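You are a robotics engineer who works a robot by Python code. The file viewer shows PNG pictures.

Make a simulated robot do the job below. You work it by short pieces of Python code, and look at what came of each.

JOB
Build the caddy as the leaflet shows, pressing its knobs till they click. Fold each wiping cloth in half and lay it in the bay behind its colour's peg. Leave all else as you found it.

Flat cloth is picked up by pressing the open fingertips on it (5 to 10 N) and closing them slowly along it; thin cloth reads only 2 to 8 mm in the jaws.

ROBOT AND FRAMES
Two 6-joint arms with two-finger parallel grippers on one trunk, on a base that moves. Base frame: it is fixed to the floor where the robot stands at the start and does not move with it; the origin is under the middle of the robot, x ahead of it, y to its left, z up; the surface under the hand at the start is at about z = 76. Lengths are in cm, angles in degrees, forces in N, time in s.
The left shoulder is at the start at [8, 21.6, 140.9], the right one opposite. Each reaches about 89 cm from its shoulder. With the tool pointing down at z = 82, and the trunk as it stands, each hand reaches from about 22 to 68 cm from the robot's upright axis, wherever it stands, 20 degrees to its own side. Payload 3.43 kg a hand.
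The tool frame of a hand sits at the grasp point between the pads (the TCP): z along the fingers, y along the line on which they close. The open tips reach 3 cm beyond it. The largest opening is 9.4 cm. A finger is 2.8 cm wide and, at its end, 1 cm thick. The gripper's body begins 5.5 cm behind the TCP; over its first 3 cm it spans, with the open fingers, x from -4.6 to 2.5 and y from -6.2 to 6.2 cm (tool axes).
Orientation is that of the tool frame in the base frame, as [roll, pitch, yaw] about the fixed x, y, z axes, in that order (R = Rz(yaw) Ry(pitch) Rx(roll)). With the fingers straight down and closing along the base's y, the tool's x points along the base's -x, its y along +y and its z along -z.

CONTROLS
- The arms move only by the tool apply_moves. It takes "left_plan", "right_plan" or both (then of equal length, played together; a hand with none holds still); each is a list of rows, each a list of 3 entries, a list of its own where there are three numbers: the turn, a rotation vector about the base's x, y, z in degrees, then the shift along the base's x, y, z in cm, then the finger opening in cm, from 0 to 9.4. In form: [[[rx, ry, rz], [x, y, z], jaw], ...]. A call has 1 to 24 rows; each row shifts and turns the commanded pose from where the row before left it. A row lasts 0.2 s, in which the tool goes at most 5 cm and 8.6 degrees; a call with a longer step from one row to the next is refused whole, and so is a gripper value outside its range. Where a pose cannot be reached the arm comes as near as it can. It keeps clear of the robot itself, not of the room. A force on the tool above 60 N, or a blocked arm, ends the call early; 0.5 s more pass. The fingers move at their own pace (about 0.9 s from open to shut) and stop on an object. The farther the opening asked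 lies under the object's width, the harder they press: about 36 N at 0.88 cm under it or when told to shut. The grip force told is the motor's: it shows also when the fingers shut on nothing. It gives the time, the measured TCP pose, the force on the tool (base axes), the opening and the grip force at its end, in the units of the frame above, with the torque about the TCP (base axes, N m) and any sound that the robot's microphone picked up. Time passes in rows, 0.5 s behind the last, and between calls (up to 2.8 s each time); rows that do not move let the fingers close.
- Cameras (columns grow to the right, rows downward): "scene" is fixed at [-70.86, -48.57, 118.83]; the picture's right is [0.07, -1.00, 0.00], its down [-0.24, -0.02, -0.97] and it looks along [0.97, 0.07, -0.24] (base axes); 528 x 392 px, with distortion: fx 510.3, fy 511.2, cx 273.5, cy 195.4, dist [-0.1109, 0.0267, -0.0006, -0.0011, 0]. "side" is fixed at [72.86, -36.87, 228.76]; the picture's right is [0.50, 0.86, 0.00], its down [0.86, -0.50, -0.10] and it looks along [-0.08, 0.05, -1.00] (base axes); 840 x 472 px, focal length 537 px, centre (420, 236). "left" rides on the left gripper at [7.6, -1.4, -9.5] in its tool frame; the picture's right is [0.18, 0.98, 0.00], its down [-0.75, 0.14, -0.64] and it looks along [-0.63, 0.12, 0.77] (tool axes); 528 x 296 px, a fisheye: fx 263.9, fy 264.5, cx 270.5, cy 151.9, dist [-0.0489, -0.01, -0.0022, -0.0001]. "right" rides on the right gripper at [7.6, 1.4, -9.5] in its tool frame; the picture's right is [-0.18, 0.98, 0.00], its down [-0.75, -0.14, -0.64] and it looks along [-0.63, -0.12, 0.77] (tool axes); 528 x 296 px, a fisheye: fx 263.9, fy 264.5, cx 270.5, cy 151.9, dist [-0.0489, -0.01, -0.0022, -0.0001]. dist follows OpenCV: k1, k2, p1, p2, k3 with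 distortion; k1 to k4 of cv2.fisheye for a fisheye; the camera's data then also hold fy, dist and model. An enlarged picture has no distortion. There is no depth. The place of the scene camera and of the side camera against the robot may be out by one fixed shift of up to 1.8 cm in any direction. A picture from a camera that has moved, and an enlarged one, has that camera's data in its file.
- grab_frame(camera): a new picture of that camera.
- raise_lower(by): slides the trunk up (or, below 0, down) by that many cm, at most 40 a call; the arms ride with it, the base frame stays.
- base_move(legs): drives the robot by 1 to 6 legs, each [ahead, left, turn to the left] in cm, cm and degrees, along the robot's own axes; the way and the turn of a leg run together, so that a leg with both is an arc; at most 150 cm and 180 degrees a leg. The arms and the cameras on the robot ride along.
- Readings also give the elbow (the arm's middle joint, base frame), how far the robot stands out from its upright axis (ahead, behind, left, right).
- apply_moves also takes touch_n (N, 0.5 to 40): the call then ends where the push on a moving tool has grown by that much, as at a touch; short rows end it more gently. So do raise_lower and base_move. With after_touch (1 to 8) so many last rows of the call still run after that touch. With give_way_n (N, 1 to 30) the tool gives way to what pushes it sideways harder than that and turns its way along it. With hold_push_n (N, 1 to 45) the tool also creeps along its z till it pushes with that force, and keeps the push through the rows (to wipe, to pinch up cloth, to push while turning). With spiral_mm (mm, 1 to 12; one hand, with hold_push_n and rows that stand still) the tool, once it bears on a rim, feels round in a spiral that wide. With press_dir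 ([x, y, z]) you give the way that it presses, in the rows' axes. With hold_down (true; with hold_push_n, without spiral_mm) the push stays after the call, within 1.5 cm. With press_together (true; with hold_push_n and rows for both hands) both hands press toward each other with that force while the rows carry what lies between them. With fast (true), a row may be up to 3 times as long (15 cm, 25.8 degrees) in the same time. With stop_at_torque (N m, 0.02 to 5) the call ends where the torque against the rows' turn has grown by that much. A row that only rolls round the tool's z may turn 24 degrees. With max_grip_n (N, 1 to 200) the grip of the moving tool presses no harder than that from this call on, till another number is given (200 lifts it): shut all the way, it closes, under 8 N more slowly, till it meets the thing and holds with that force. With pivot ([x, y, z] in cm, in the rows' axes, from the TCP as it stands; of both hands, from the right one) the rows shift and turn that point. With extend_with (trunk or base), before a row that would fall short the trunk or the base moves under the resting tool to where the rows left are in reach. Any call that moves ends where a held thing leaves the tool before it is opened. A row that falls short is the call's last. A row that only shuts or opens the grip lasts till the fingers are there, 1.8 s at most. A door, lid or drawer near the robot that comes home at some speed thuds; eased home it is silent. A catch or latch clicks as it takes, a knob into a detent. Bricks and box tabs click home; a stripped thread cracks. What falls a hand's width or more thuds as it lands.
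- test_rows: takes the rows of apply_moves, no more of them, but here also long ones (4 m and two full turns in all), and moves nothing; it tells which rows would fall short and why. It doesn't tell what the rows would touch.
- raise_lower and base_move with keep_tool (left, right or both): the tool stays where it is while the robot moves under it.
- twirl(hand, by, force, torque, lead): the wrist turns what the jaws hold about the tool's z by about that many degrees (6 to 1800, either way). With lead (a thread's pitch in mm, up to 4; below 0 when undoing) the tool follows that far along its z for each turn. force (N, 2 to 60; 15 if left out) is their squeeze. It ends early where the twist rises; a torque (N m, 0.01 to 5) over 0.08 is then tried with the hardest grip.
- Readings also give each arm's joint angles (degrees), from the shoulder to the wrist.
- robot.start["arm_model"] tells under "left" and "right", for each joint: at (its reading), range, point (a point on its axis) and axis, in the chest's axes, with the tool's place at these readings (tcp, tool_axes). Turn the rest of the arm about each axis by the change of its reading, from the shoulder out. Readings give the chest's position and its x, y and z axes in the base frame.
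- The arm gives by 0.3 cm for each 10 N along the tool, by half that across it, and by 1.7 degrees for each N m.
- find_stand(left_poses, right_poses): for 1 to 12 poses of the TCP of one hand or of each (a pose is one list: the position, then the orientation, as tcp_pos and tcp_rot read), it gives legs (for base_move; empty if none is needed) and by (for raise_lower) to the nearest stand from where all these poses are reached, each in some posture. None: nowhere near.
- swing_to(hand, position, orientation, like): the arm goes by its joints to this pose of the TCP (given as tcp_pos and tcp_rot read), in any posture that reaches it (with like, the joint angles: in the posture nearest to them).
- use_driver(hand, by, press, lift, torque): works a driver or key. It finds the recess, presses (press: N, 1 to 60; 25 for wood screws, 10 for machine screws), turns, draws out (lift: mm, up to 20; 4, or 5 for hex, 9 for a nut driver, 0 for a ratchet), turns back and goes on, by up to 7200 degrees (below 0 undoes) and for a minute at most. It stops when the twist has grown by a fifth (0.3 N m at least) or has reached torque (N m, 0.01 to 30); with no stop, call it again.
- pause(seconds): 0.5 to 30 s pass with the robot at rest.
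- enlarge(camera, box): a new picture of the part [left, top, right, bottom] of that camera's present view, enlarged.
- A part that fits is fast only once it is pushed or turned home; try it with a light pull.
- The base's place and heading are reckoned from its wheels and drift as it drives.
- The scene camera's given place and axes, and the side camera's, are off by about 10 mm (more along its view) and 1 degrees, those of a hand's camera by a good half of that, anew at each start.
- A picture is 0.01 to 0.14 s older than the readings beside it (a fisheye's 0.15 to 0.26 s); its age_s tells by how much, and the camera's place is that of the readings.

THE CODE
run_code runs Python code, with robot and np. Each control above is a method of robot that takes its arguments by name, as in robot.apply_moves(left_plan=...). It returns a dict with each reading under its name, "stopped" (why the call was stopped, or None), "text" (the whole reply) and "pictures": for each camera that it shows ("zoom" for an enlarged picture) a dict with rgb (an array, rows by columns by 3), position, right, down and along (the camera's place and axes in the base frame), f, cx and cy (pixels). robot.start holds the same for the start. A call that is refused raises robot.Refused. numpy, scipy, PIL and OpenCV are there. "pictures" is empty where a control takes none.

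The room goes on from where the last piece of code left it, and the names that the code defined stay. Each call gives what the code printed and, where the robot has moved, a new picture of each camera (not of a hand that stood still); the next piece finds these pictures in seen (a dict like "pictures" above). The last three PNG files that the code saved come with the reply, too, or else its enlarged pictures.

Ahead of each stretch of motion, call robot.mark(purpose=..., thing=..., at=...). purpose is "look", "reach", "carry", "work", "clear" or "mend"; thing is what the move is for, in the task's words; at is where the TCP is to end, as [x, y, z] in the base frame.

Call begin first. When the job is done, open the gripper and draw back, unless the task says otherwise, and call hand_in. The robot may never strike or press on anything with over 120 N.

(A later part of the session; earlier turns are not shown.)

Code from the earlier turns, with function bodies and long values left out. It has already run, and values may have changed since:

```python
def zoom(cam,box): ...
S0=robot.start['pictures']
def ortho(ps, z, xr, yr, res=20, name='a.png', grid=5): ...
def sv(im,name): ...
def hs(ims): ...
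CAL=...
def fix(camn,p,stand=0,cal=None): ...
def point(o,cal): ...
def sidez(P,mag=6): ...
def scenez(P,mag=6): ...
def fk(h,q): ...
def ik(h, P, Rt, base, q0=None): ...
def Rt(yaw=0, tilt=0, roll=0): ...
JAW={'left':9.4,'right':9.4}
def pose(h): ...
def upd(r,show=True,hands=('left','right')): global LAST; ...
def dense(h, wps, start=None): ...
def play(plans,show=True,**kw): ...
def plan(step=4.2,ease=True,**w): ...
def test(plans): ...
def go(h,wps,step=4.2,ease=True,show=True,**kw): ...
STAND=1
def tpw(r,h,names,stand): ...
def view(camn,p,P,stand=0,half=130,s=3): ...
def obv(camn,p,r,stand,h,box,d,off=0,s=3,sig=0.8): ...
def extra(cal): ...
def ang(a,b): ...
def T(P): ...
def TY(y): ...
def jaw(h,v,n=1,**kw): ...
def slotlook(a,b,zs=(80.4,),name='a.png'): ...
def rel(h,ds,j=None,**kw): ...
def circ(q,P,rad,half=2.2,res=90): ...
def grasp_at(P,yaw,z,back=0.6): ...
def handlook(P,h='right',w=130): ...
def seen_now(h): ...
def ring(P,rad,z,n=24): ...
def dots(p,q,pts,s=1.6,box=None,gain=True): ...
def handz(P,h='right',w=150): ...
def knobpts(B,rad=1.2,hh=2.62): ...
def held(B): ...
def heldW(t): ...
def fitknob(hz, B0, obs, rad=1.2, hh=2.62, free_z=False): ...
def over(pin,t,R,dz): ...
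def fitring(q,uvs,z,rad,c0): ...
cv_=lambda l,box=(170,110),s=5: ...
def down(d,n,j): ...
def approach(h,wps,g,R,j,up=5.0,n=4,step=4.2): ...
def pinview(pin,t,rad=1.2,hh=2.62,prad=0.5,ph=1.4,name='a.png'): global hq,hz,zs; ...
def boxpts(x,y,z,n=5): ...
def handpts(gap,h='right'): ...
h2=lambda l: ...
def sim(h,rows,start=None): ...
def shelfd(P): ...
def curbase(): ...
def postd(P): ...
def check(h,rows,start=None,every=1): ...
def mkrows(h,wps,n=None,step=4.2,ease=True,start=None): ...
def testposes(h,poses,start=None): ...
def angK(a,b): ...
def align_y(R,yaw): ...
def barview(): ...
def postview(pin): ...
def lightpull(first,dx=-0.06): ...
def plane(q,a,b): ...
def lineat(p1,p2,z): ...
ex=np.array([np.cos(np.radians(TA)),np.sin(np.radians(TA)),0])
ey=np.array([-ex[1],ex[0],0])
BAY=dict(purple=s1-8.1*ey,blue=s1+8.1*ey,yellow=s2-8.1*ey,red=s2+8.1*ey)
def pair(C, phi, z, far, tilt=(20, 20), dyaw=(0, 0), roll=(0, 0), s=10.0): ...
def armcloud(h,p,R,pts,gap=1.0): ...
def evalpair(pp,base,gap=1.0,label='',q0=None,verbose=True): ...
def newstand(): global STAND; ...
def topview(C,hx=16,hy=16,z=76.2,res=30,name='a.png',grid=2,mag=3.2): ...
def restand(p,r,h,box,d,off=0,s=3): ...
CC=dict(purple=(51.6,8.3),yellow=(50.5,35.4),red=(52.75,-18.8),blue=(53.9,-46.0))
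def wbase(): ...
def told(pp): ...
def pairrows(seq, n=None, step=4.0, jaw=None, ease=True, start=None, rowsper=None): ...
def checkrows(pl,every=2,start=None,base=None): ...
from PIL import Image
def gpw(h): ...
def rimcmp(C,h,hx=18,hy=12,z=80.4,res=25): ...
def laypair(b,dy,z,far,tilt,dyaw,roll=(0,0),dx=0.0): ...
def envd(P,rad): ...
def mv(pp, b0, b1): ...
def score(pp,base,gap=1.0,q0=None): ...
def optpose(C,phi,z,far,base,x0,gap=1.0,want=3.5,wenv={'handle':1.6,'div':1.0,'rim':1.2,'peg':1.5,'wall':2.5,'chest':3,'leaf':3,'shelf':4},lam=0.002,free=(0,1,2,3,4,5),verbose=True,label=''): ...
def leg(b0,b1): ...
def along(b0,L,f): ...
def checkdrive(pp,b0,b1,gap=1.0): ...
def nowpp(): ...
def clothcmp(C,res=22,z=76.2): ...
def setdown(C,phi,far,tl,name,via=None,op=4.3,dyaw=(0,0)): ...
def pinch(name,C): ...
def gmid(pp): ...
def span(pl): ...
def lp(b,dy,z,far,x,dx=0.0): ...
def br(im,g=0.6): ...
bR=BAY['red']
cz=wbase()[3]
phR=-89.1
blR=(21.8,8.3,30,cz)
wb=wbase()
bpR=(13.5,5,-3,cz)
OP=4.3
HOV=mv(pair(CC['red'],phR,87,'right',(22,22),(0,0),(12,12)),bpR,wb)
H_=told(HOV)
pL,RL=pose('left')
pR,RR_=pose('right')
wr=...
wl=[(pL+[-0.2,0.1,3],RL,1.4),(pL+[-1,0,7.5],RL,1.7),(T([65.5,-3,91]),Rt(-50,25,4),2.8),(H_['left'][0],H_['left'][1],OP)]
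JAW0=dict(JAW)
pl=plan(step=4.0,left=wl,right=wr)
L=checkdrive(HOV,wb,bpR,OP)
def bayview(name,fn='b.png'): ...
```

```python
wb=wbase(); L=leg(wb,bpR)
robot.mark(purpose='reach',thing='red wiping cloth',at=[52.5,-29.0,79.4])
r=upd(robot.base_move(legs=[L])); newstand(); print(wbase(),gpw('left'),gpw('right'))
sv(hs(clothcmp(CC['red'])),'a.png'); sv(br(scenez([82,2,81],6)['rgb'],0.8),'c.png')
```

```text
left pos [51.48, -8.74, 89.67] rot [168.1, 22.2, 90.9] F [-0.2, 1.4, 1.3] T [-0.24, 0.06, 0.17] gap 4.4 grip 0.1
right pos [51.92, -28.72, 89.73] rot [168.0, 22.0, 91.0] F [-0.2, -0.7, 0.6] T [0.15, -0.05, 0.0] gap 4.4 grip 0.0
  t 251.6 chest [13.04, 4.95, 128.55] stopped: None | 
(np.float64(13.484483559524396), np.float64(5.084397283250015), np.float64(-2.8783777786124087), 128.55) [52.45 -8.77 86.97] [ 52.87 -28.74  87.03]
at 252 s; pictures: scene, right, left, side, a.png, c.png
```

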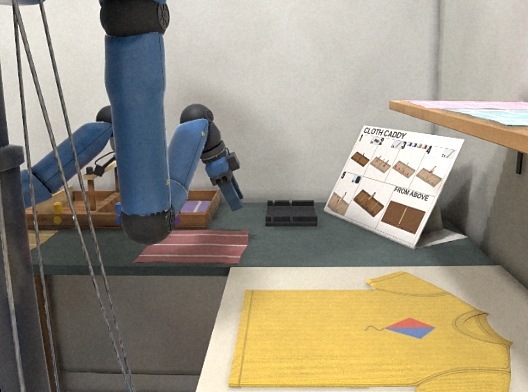

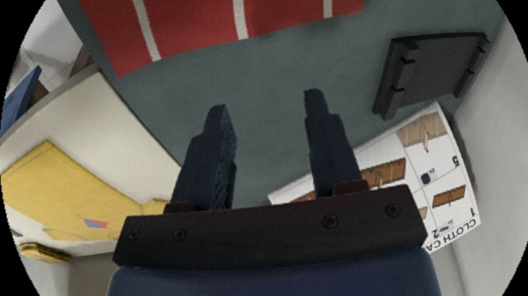

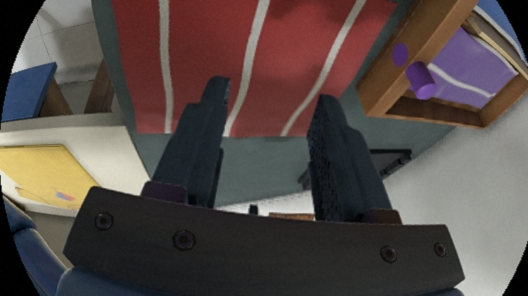

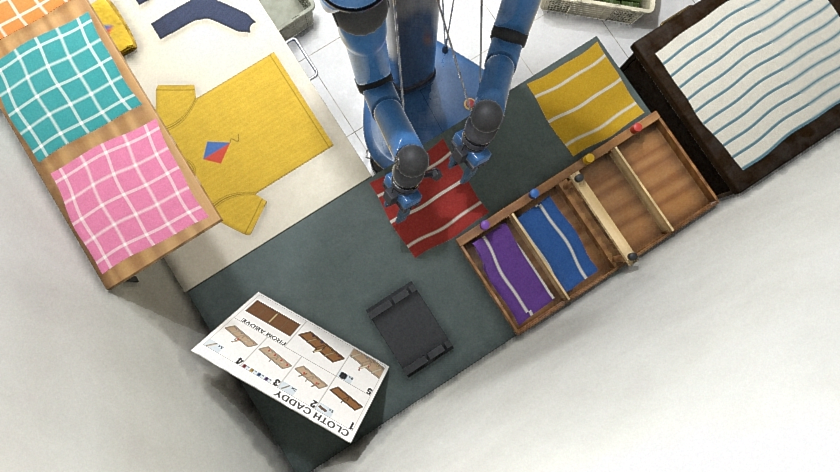

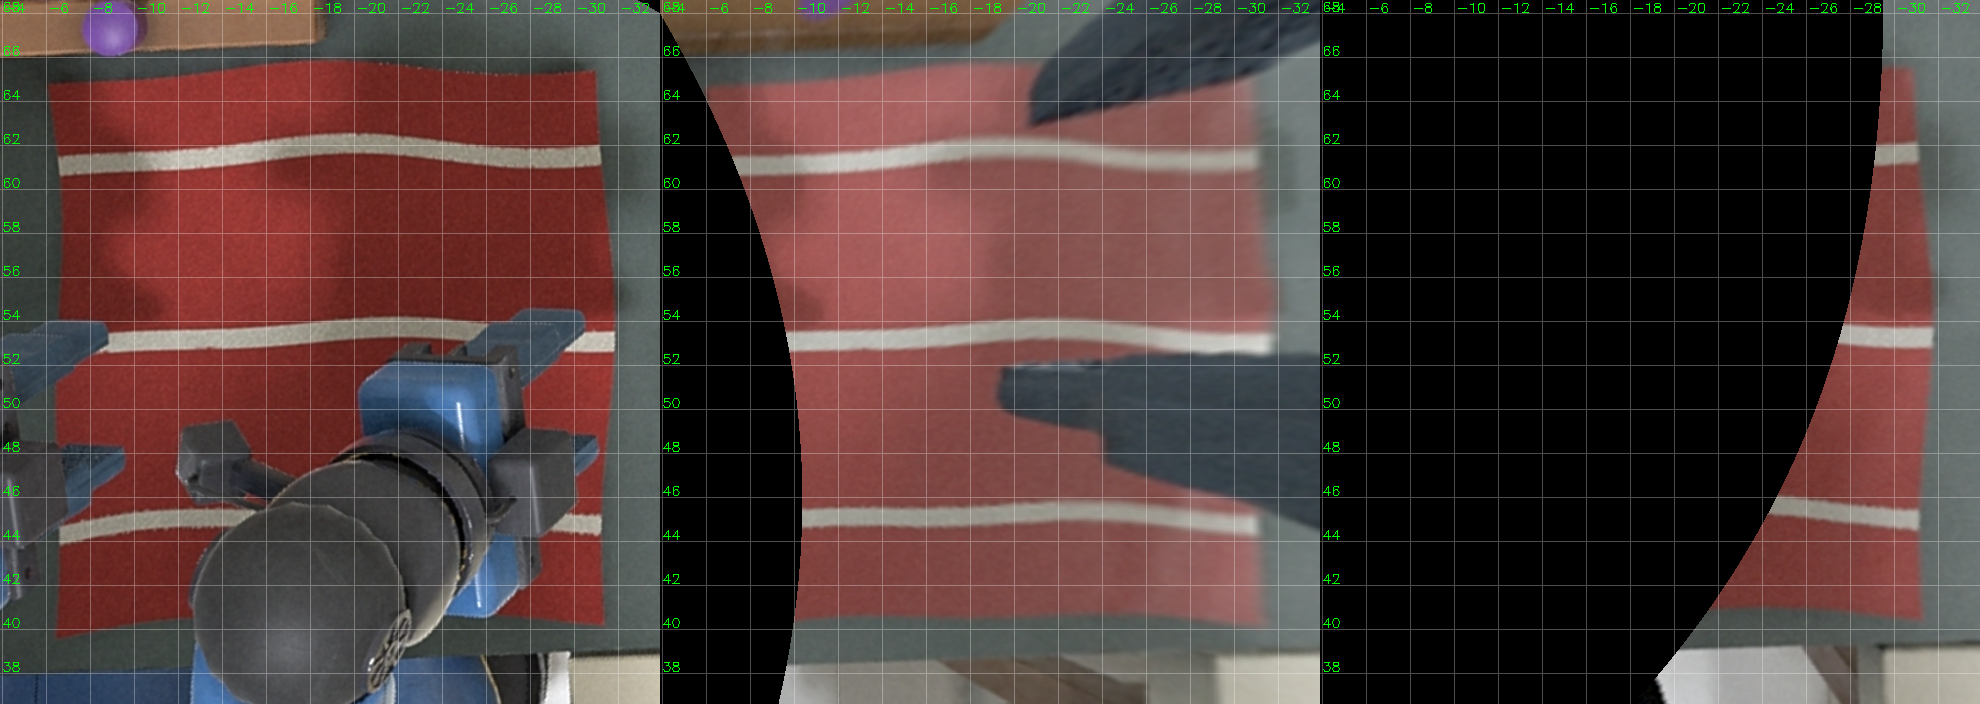

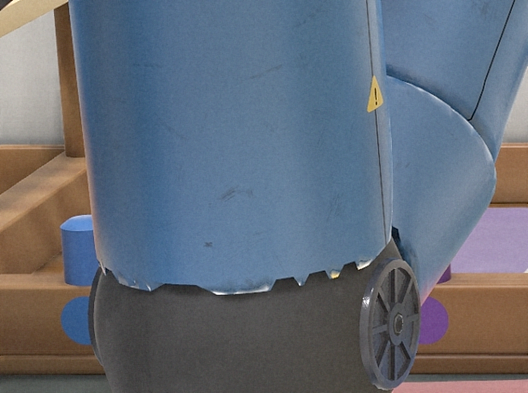

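```python
CAL['stand'][STAND][:2]+=[-0.08,-0.1]
def setdown(C,phi,far,tl,name,via=None,op=4.3,dyaw=(0,0),F=8.0):
    seq=(via or [])+[pair(C,phi,77.15,far,tl,dyaw)]
    pl=pairrows(seq,step=2.8,jaw=op); checkrows(pl,3); t=robot.test_rows(left_plan=pl['left'],right_plan=pl['right'])['text']; print(t)
    if not t.startswith('every'): return
    robot.mark(purpose='reach',thing=name+' wiping cloth',at=[float(v) for v in told(pair(C,phi,76.7,far,tl,dyaw))['right'][0]])
    r=play(pl)
    if r['stopped']: return
    rows=[[[0,0,0],[0,0,-d],op] for d in (0.35,0.2,0,0,0)]
    r=play({'left':rows,'right':rows},hold_push_n=F,press_dir=[0,0,-1]); print(gpw('left'),gpw('right'))
CR=(52.55,-18.9)
setdown(CR,-89.9,'right',(22,22),'red',via=[pair(CR,-89.9,80,'right',(22,22),(0,0),(2,2))])
```

```text
0 L e0.0 [-43.   8. 114.   8. -99. -38.] R e0.0 [   6.   -5.  129.  -21. -109.   69.] arms 4.4 {}
3 L e0.0 [-40.   9. 100.  16. -93. -44.] R e0.0 [   4.   -4.  114.  -23. -106.   75.] arms 4.4 {}
4 L e0.0 [-39.   9.  98.  16. -92. -45.] R e0.0 [   4.   -4.  113.  -23. -105.   76.] arms 4.4 {}
every row is in reach
left pos [52.2, -8.8, 79.84] rot [180.0, 22.1, 90.4] F [2.0, 0.5, 1.2] T [-0.14, 0.13, 0.14] gap 4.4 grip 0.1
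right pos [52.32, -28.8, 79.89] rot [-179.8, 21.8, 90.0] F [-0.5, -1.0, 1.3] T [0.25, -0.13, 0.09] gap 4.4 grip 0.1
  t 253.1 chest [13.07, 4.94, 128.55] stopped: None | left joints allow a turn about the tool's z of: [120.0, -210.0] / right joints allow a turn about the tool's z of: [90.0, -240.0]
left pos [52.16, -8.69, 79.42] rot [179.9, 22.3, 90.3] F [1.1, 0.6, 9.1] T [-0.14, 0.15, 0.12] gap 4.24 grip 0.0
right pos [52.27, -28.76, 79.42] rot [179.9, 22.2, 90.1] F [0.6, -1.3, 6.7] T [0.09, -0.03, 0.0] gap 4.27 grip 0.0
  t 254.6 chest [12.96, 4.99, 128.55] stopped: None | left joints allow a turn about the tool's z of: [120.0, -210.0] / right joints allow a turn about the tool's z of: [90.0, -240.0]
[52.51 -8.85 76.67] [ 52.6  -28.92  76.67]
at 255 s; pictures: scene, right, left, side
```

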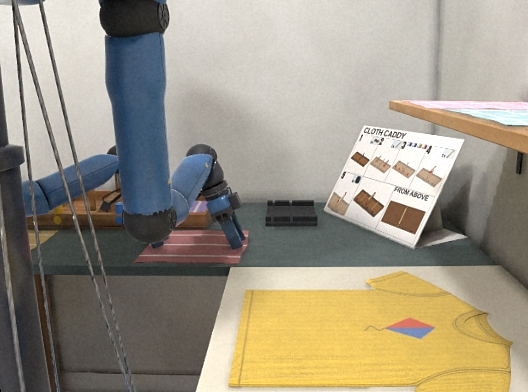

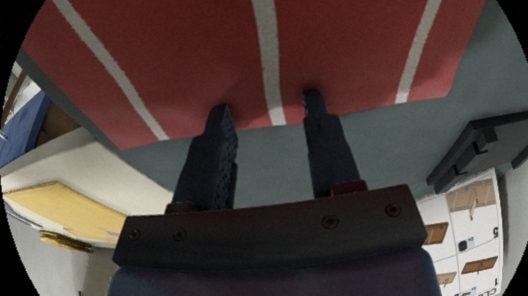

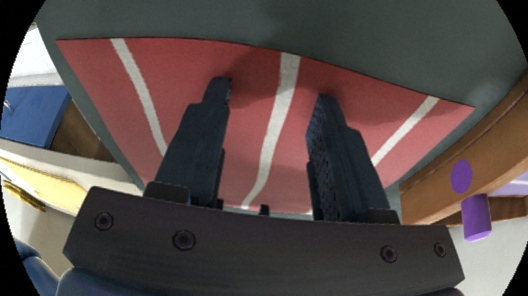

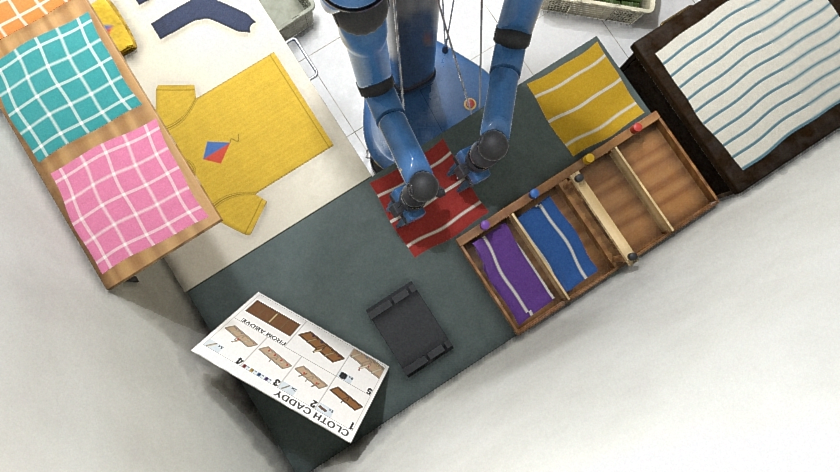

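```python
def pinch(name,C):
    robot.mark(purpose='work',thing=name+' wiping cloth',at=[float(v) for v in pose('right')[0]])
    rows=[[[0,0,0],[0,0,0],j] for j in (3.8,3.2,2.6,2.0,1.4,0.0,0.0)]
    r=play({'left':rows,'right':rows},hold_push_n=8,press_dir=[0,0,-1]); print(gpw('left'),gpw('right'))
    sv(hs(clothcmp(C)),'a.png')
    sv(hs([br(zoom('right',[205,50,325,170])['rgb']),br(zoom('left',[215,30,335,150])['rgb'])]),'b.png')
pinch('red',CC['red'])
```

```text
left pos [52.15, -8.72, 79.42] rot [179.8, 22.1, 90.1] F [0.9, 1.1, 8.5] T [-0.12, 0.13, 0.04] gap 0.19 grip 35.9
right pos [52.27, -28.64, 79.5] rot [179.7, 21.8, 90.1] F [1.0, 1.0, 8.7] T [0.23, -0.34, -0.01] gap 0.54 grip 4.2
  t 262.2 chest [12.95, 5.03, 128.55] stopped: None | left joints allow a turn about the tool's z of: [120.0, -210.0] / right joints allow a turn about the tool's z of: [90.0, -240.0]
[52.51 -8.87 76.67] [ 52.61 -28.78  76.75]
at 262 s; pictures: scene, right, left, side, a.png, b.png
```

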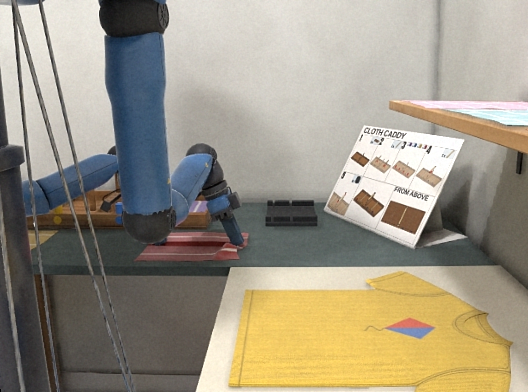

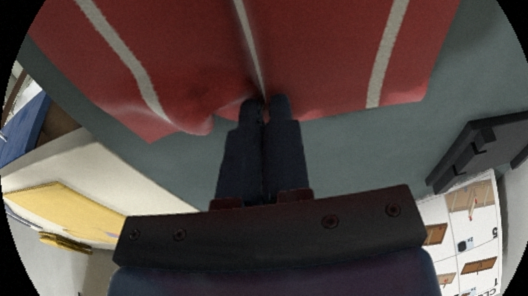

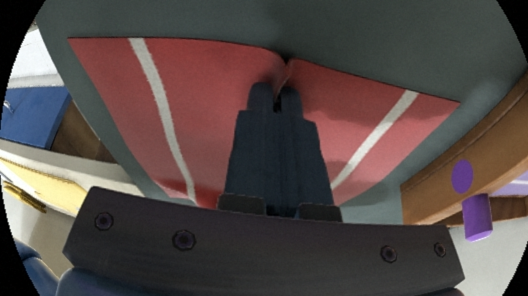

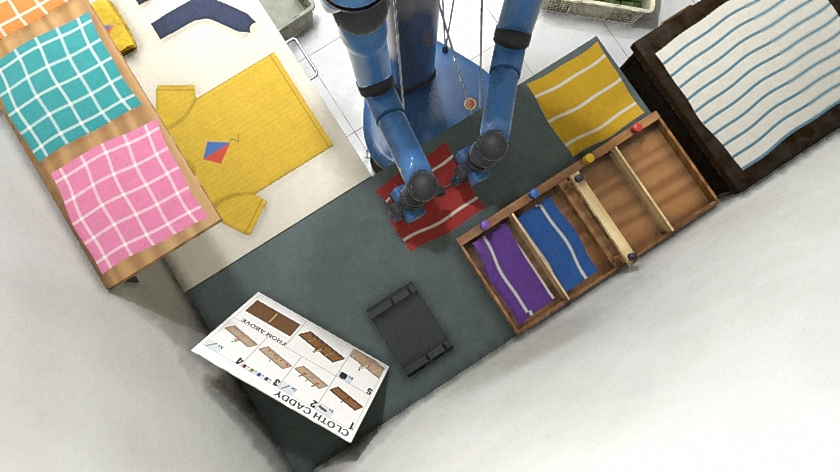

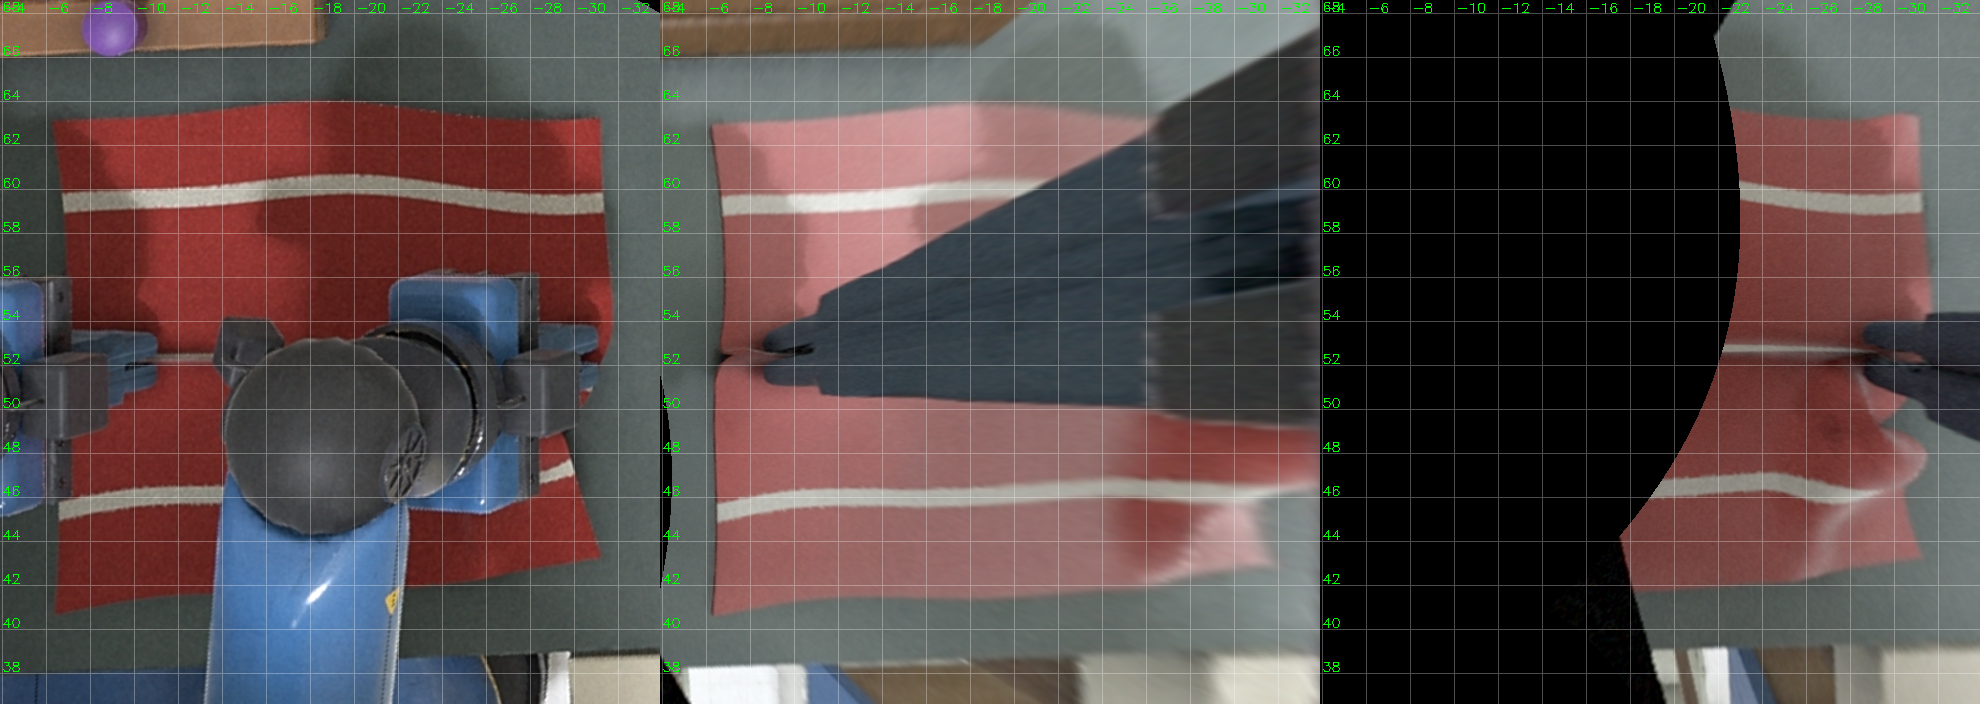

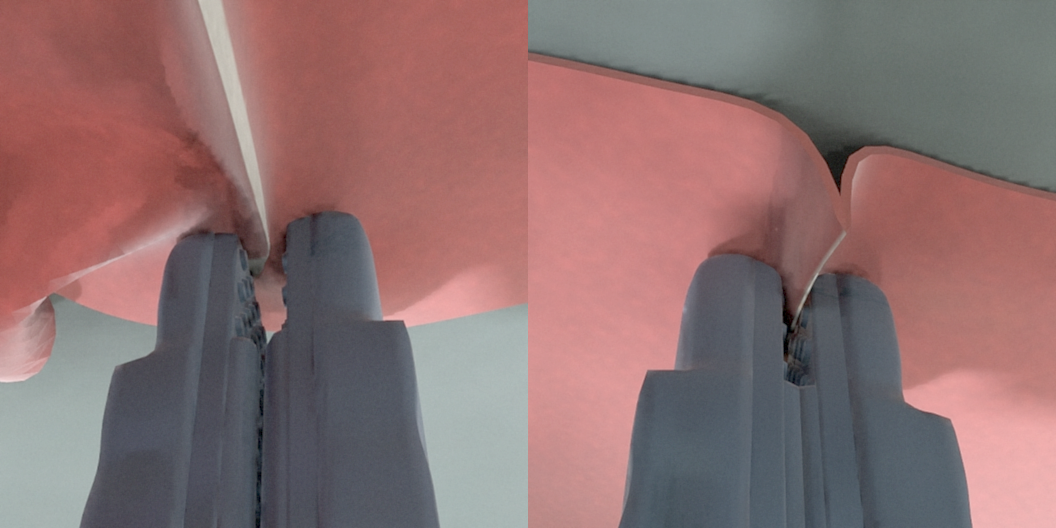

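```python
sv(Image.fromarray(br(scenez([52,-28,77.5],6)['rgb'],0.8)).resize((1056,786),Image.LANCZOS).__array__(),'a.png')
sv(br(sidez([51,-29,77],6)['rgb'],0.7),'b.png'); sv(br(zoom('right',[130,0,330,200])['rgb']),'c.png')
```

```text
Traceback (most recent call last):
  File "code132", line 1, in <module>
    sv(Image.fromarray(br(scenez([52,-28,77.5],6)['rgb'],0.8)).resize((1056,786),Image.LANCZOS).__array__(),'a.png')
       ^^^^^^^^^^^^^^^^^^^^^^^^^^^^^^^^^^^^^^^^^^^^^^^^^^^^^^^^^^^^^^^^^^^^^^^^^^^^^^^^^^^^^^^^^^^^^^^^^^
AttributeError: 'Image' object has no attribute '__array__'
at 262 s; pictures: 549_zoom.png
```

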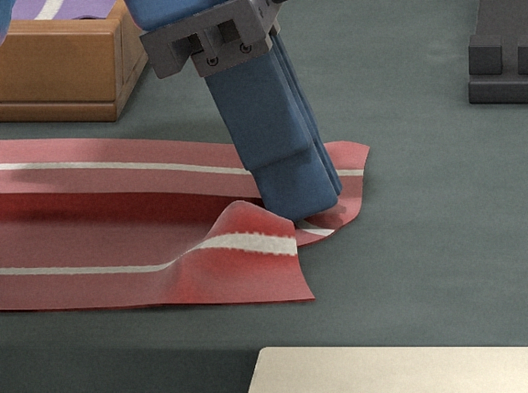

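```python
robot.mark(purpose='work',thing='red wiping cloth',at=[float(v) for v in pose('right')[0]+[0,0,1.5]])
rows=[[[0,0,0],[0,0,d],0.0] for d in (0.2,0.15,0.05,0.05,0.6,0.9,0)]
r=play({'left':rows,'right':rows})
sv(np.array(Image.fromarray(br(scenez([52,-26,78.5],6)['rgb'],0.8)).resize((1056,786),Image.LANCZOS)),'a.png')
sv(hs([br(zoom('right',[205,50,325,170])['rgb']),br(zoom('right',[130,0,400,200])['rgb'])]),'c.png')
```

```text
left pos [52.2, -8.71, 81.02] rot [180.0, 22.0, 90.2] F [-0.3, 0.6, 0.1] T [-0.42, -0.09, 0.05] gap 0.19 grip 36.0
right pos [52.16, -28.76, 81.19] rot [-179.7, 21.7, 90.4] F [-0.2, 2.6, 1.0] T [0.04, -0.19, 0.07] gap 0.19 grip 35.9
  t 264.8 chest [13.06, 4.94, 128.55] stopped: None | left joints allow a turn about the tool's z of: [120.0, -210.0] / right joints allow a turn about the tool's z of: [90.0, -240.0]
at 265 s; pictures: scene, right, left, side, a.png, c.png
```

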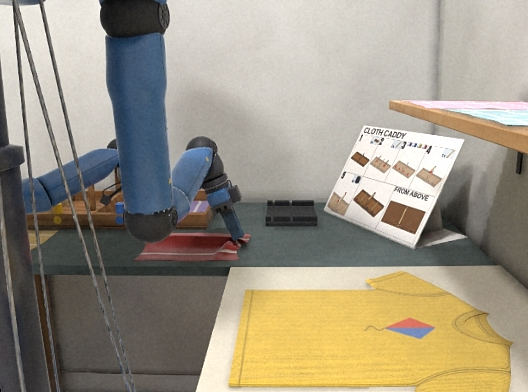

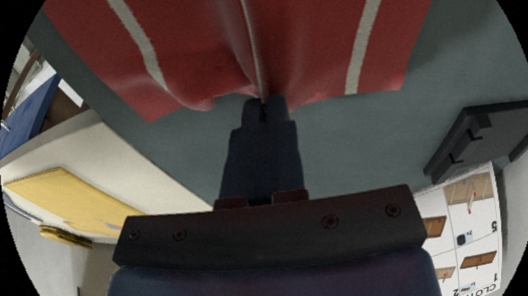

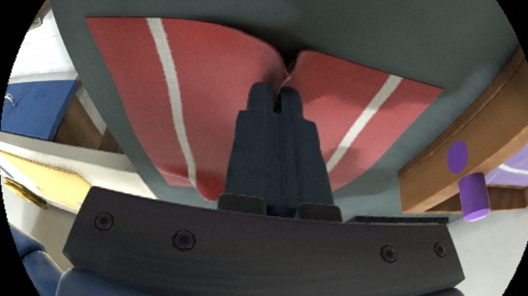

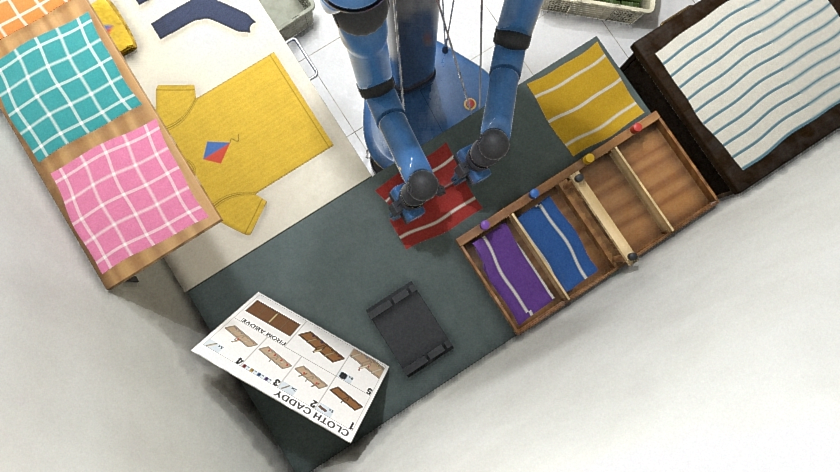

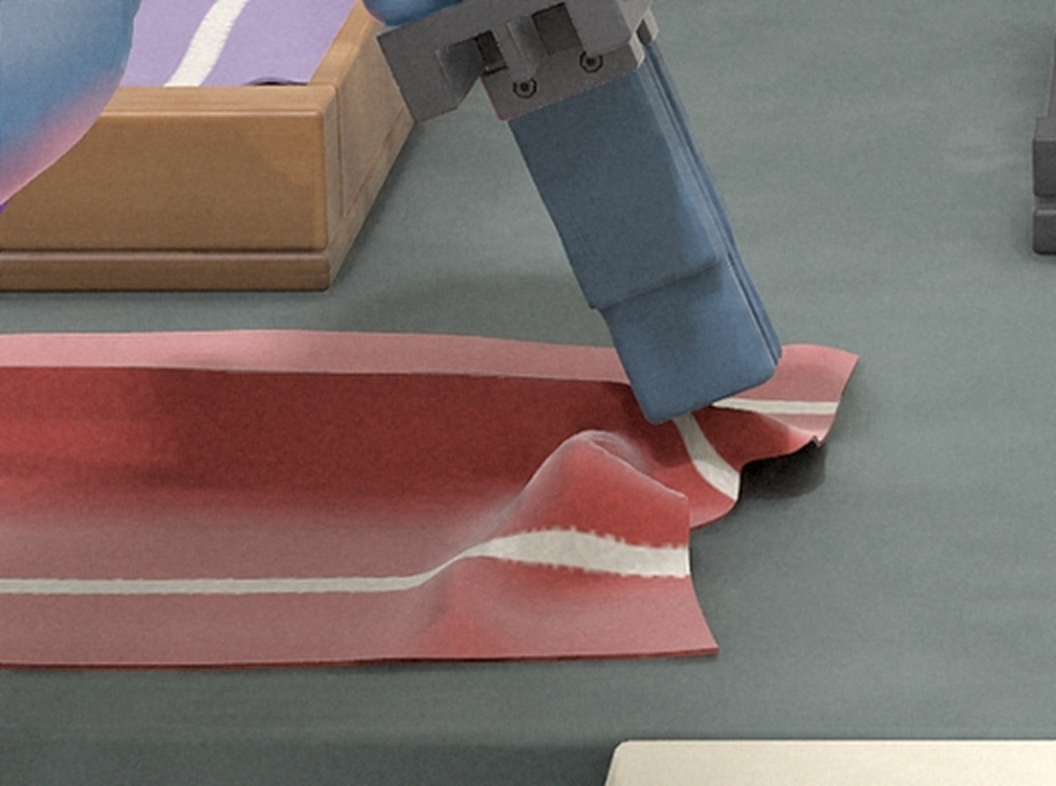

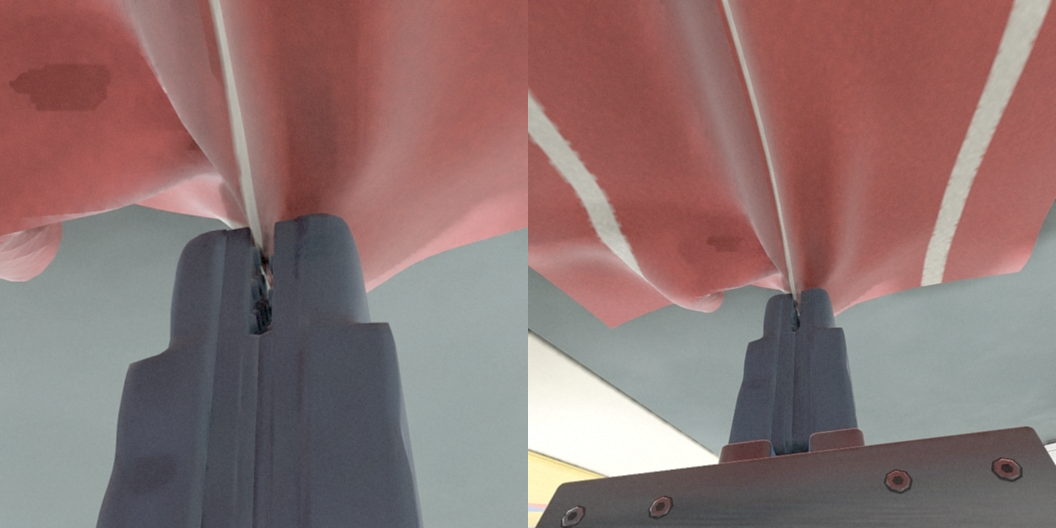

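```python
c0=(gpw('left')+gpw('right'))/2; d_=gpw('right')-gpw('left'); ph0=np.degrees(np.arctan2(d_[1],d_[0])); print(c0,ph0,np.linalg.norm(d_))
pl=pairrows([pair(c0,ph0,83.5,'right',(22,22),(0,0),(6,6))],n=5,jaw=0.0); checkrows(pl,4)
robot.mark(purpose='work',thing='red wiping cloth',at=[float(v) for v in pose('right')[0]+[0,0,5]])
r=play(pl)
sv(np.array(Image.fromarray(br(scenez([52,-26,80],6)['rgb'],0.8)).resize((1056,786),Image.LANCZOS)),'a.png')
sv(hs([br(zoom('right',[130,0,400,200])['rgb'])]),'c.png'); sv(br(sidez([52,-27,80],6)['rgb'],0.7),'b.png')
```

```text
[ 52.51 -18.88  78.36] -90.21625207182063 20.036476555454076
0 L e0.0 [-40.   9. 102.  15. -94. -44.] R e0.0 [   5.   -4.  116.  -23. -108.   74.] arms 4.5 {}
4 L e0.0 [-42.   9. 110.  11. -98. -41.] R e0.0 [   5.   -4.  125.  -22. -110.   72.] arms 4.4 {}
left pos [51.97, -8.75, 86.24] rot [174.3, 22.2, 89.9] F [0.6, -0.9, 0.7] T [-0.16, 0.19, -0.11] gap 0.19 grip 36.7
right pos [51.88, -28.79, 86.18] rot [173.8, 22.1, 89.5] F [-0.7, 3.4, -1.8] T [-0.22, -0.26, 0.07] gap 0.19 grip 35.5
  t 266.2 chest [13.07, 4.93, 128.55] stopped: None | left joints allow a turn about the tool's z of: [130.0, -210.0] / right joints allow a turn about the tool's z of: [100.0, -240.0]
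at 266 s; pictures: scene, right, left, side, a.png, c.png, b.png
```

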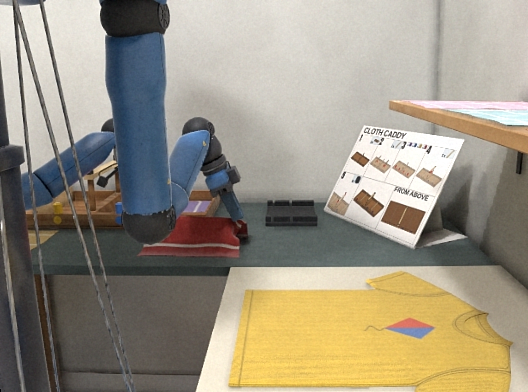

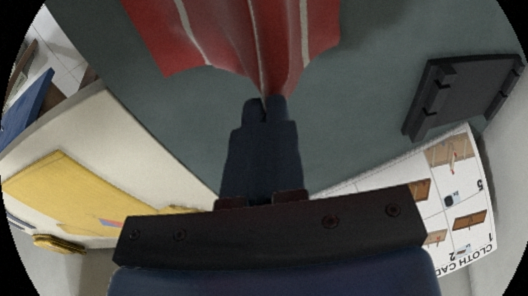

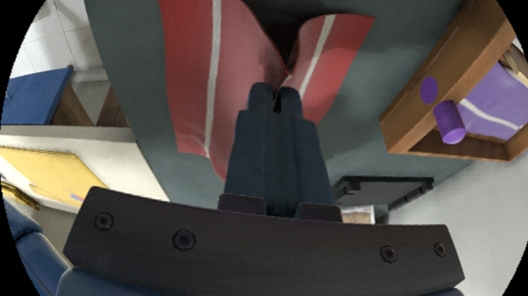

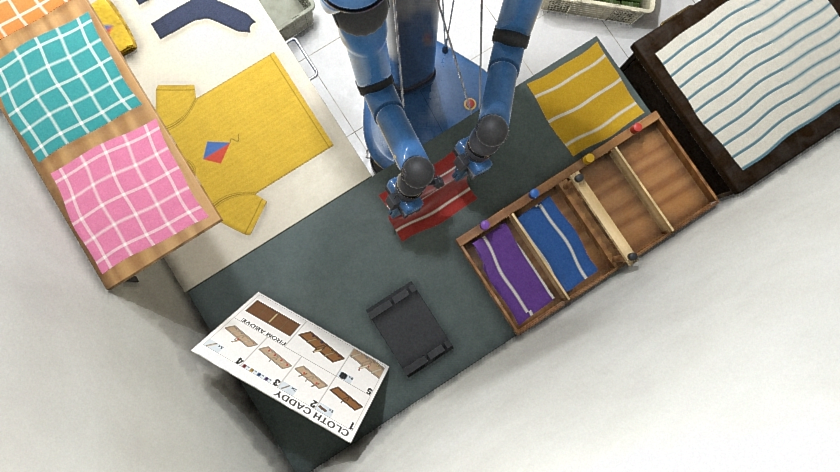

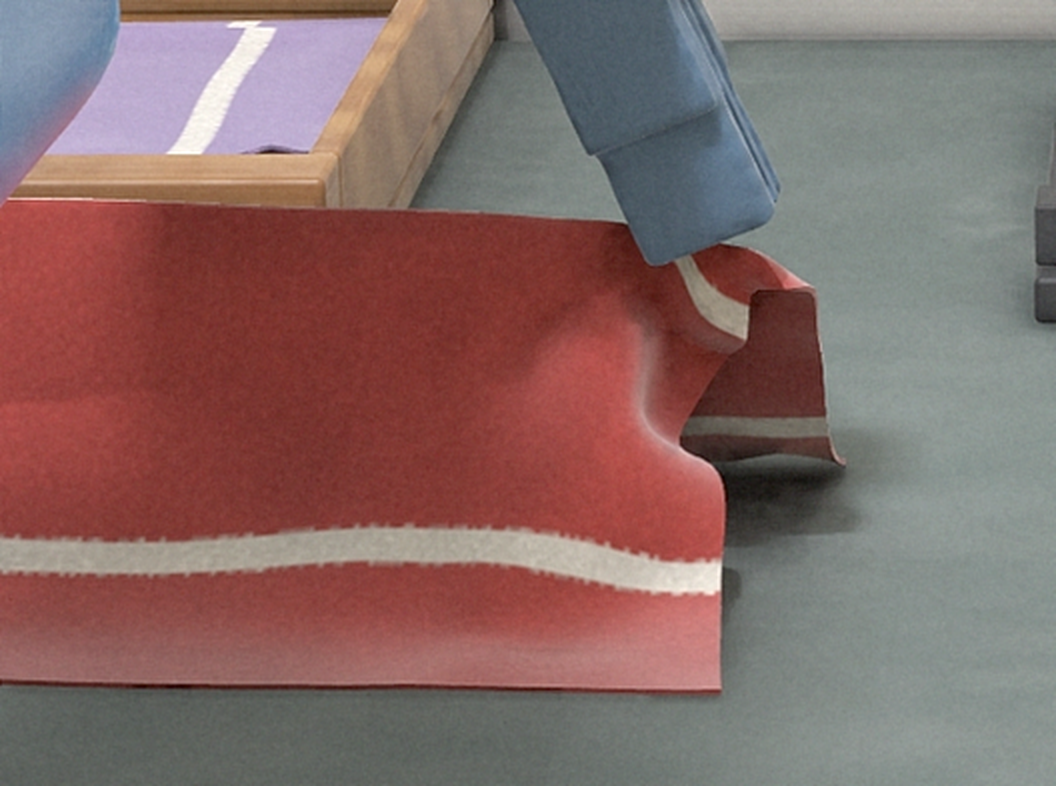

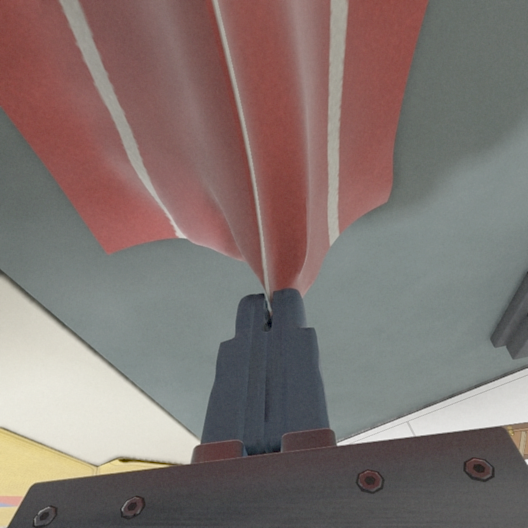

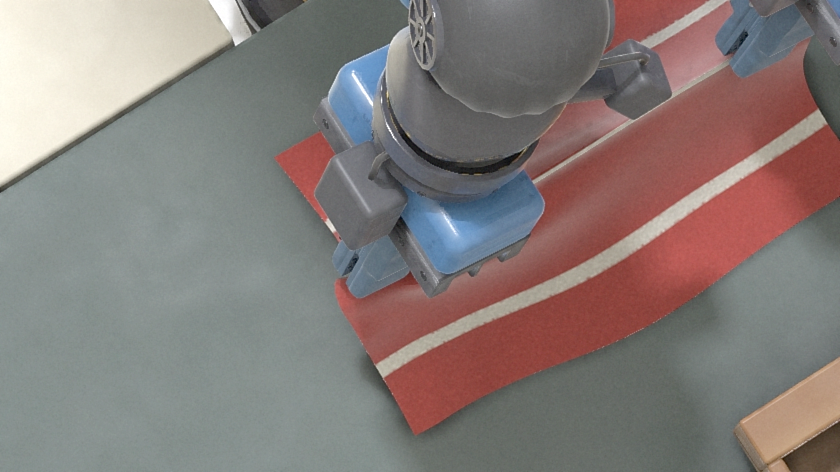

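```python
wb=wbase(); b=BAY['red']
CARw,xc=optpose((b+ey*3.8-ex*0.2)[:2],2.4,97.4,'right',blR,(31,27,16,-2,0,0),gap=0.3,label='carry')
CAR=mv(CARw,blR,wb)
cE=gmid(CAR); phE=2.4+wb[2]-blR[2]; print(cE,phE)
seq=[]
for f,z,x0 in((0.03,90.5,(22,22,0,0,16,14)),(0.33,95.8,(24,24,5,0,16,12)),(0.68,97.4,(27,26,11,-1,9,6))):
    pp,x=optpose((c0+(cE-c0)*f)[:2],ph0+(phE-ph0)*f,z,'right',wb,x0,gap=0.3,label='f%.2f'%f); seq.append(pp)
seq.append(CAR); seqR=seq
pl=pairrows(seq[:1],n=5,jaw=0.0); checkrows(pl,2); t=robot.test_rows(left_plan=pl['left'],right_plan=pl['right'])['text']; print(t)
if t.startswith('every'):
    robot.mark(purpose='carry',thing='red wiping cloth',at=[float(v) for v in told(CARw)['right'][0]])
    r=play(pl)
    sv(np.array(Image.fromarray(br(scenez([52,-25,85],5)['rgb'],0.8)).resize((1056,786),Image.LANCZOS)),'a.png')
    sv(hs([br(zoom('right',[130,0,400,200])['rgb']),br(zoom('left',[140,0,400,170])['rgb'])]),'c.png'); sv(br(sidez([52,-24,84],5)['rgb'],0.7),'b.png')
```

```text
carry [31. 27. 16. -2.  0.  0.] L e0.0 [ -12.   28.  108.    8. -110.  -13.] R e0.0 [-20.  55.  54. -16. -82.  30.] arms 4.3 {'wall': 3.7}
[82.58  4.   97.4 ] -30.472655118178
f0.03 [22. 22.  0.  0. 16. 14.] L e0.0 [ -44.   10.  120.    3. -105.  -37.] R e0.0 [   5.   -3.  137.  -19. -112.   66.] arms 4.4 {}
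f0.33 [25. 26.  5.  0. 18. 13.] L e0.0 [ -34.   15.  126.    3. -112.  -29.] R e0.0 [  -5.   14.  126.  -16. -112.   53.] arms 4.4 {}
f0.68 [27. 28. 11. -1.  9.  7.] L e0.0 [ -21.   20.  121.    6. -112.  -21.] R e0.0 [ -13.   34.   95.  -14. -104.   40.] arms 4.7 {}
0 L e0.0 [-42.   9. 112.  10. -99. -40.] R e0.0 [   5.   -5.  127.  -22. -110.   71.] arms 4.4 {}
2 L e0.0 [ -43.   10.  118.    6. -103.  -38.] R e0.0 [   5.   -4.  134.  -20. -111.   68.] arms 4.4 {}
4 L e0.0 [ -44.   10.  120.    3. -105.  -37.] R e0.0 [   5.   -3.  137.  -19. -112.   66.] arms 4.4 {}
every row is in reach
left pos [52.16, -8.04, 93.15] rot [165.9, 21.9, 91.6] F [-0.3, -0.5, -0.1] T [-0.34, -0.05, -0.1] gap 0.19 grip 35.9
right pos [52.63, -28.06, 93.11] rot [163.9, 22.3, 91.6] F [0.9, 2.6, 0.6] T [-0.02, 0.07, -0.12] gap 0.19 grip 35.6
  t 267.8 chest [13.09, 4.94, 128.54] stopped: None | left joints allow a turn about the tool's z of: [130.0, -200.0] / right joints allow a turn about the tool's z of: [100.0, -230.0]
at 269 s; pictures: scene, right, left, side, a.png, c.png, b.png
```

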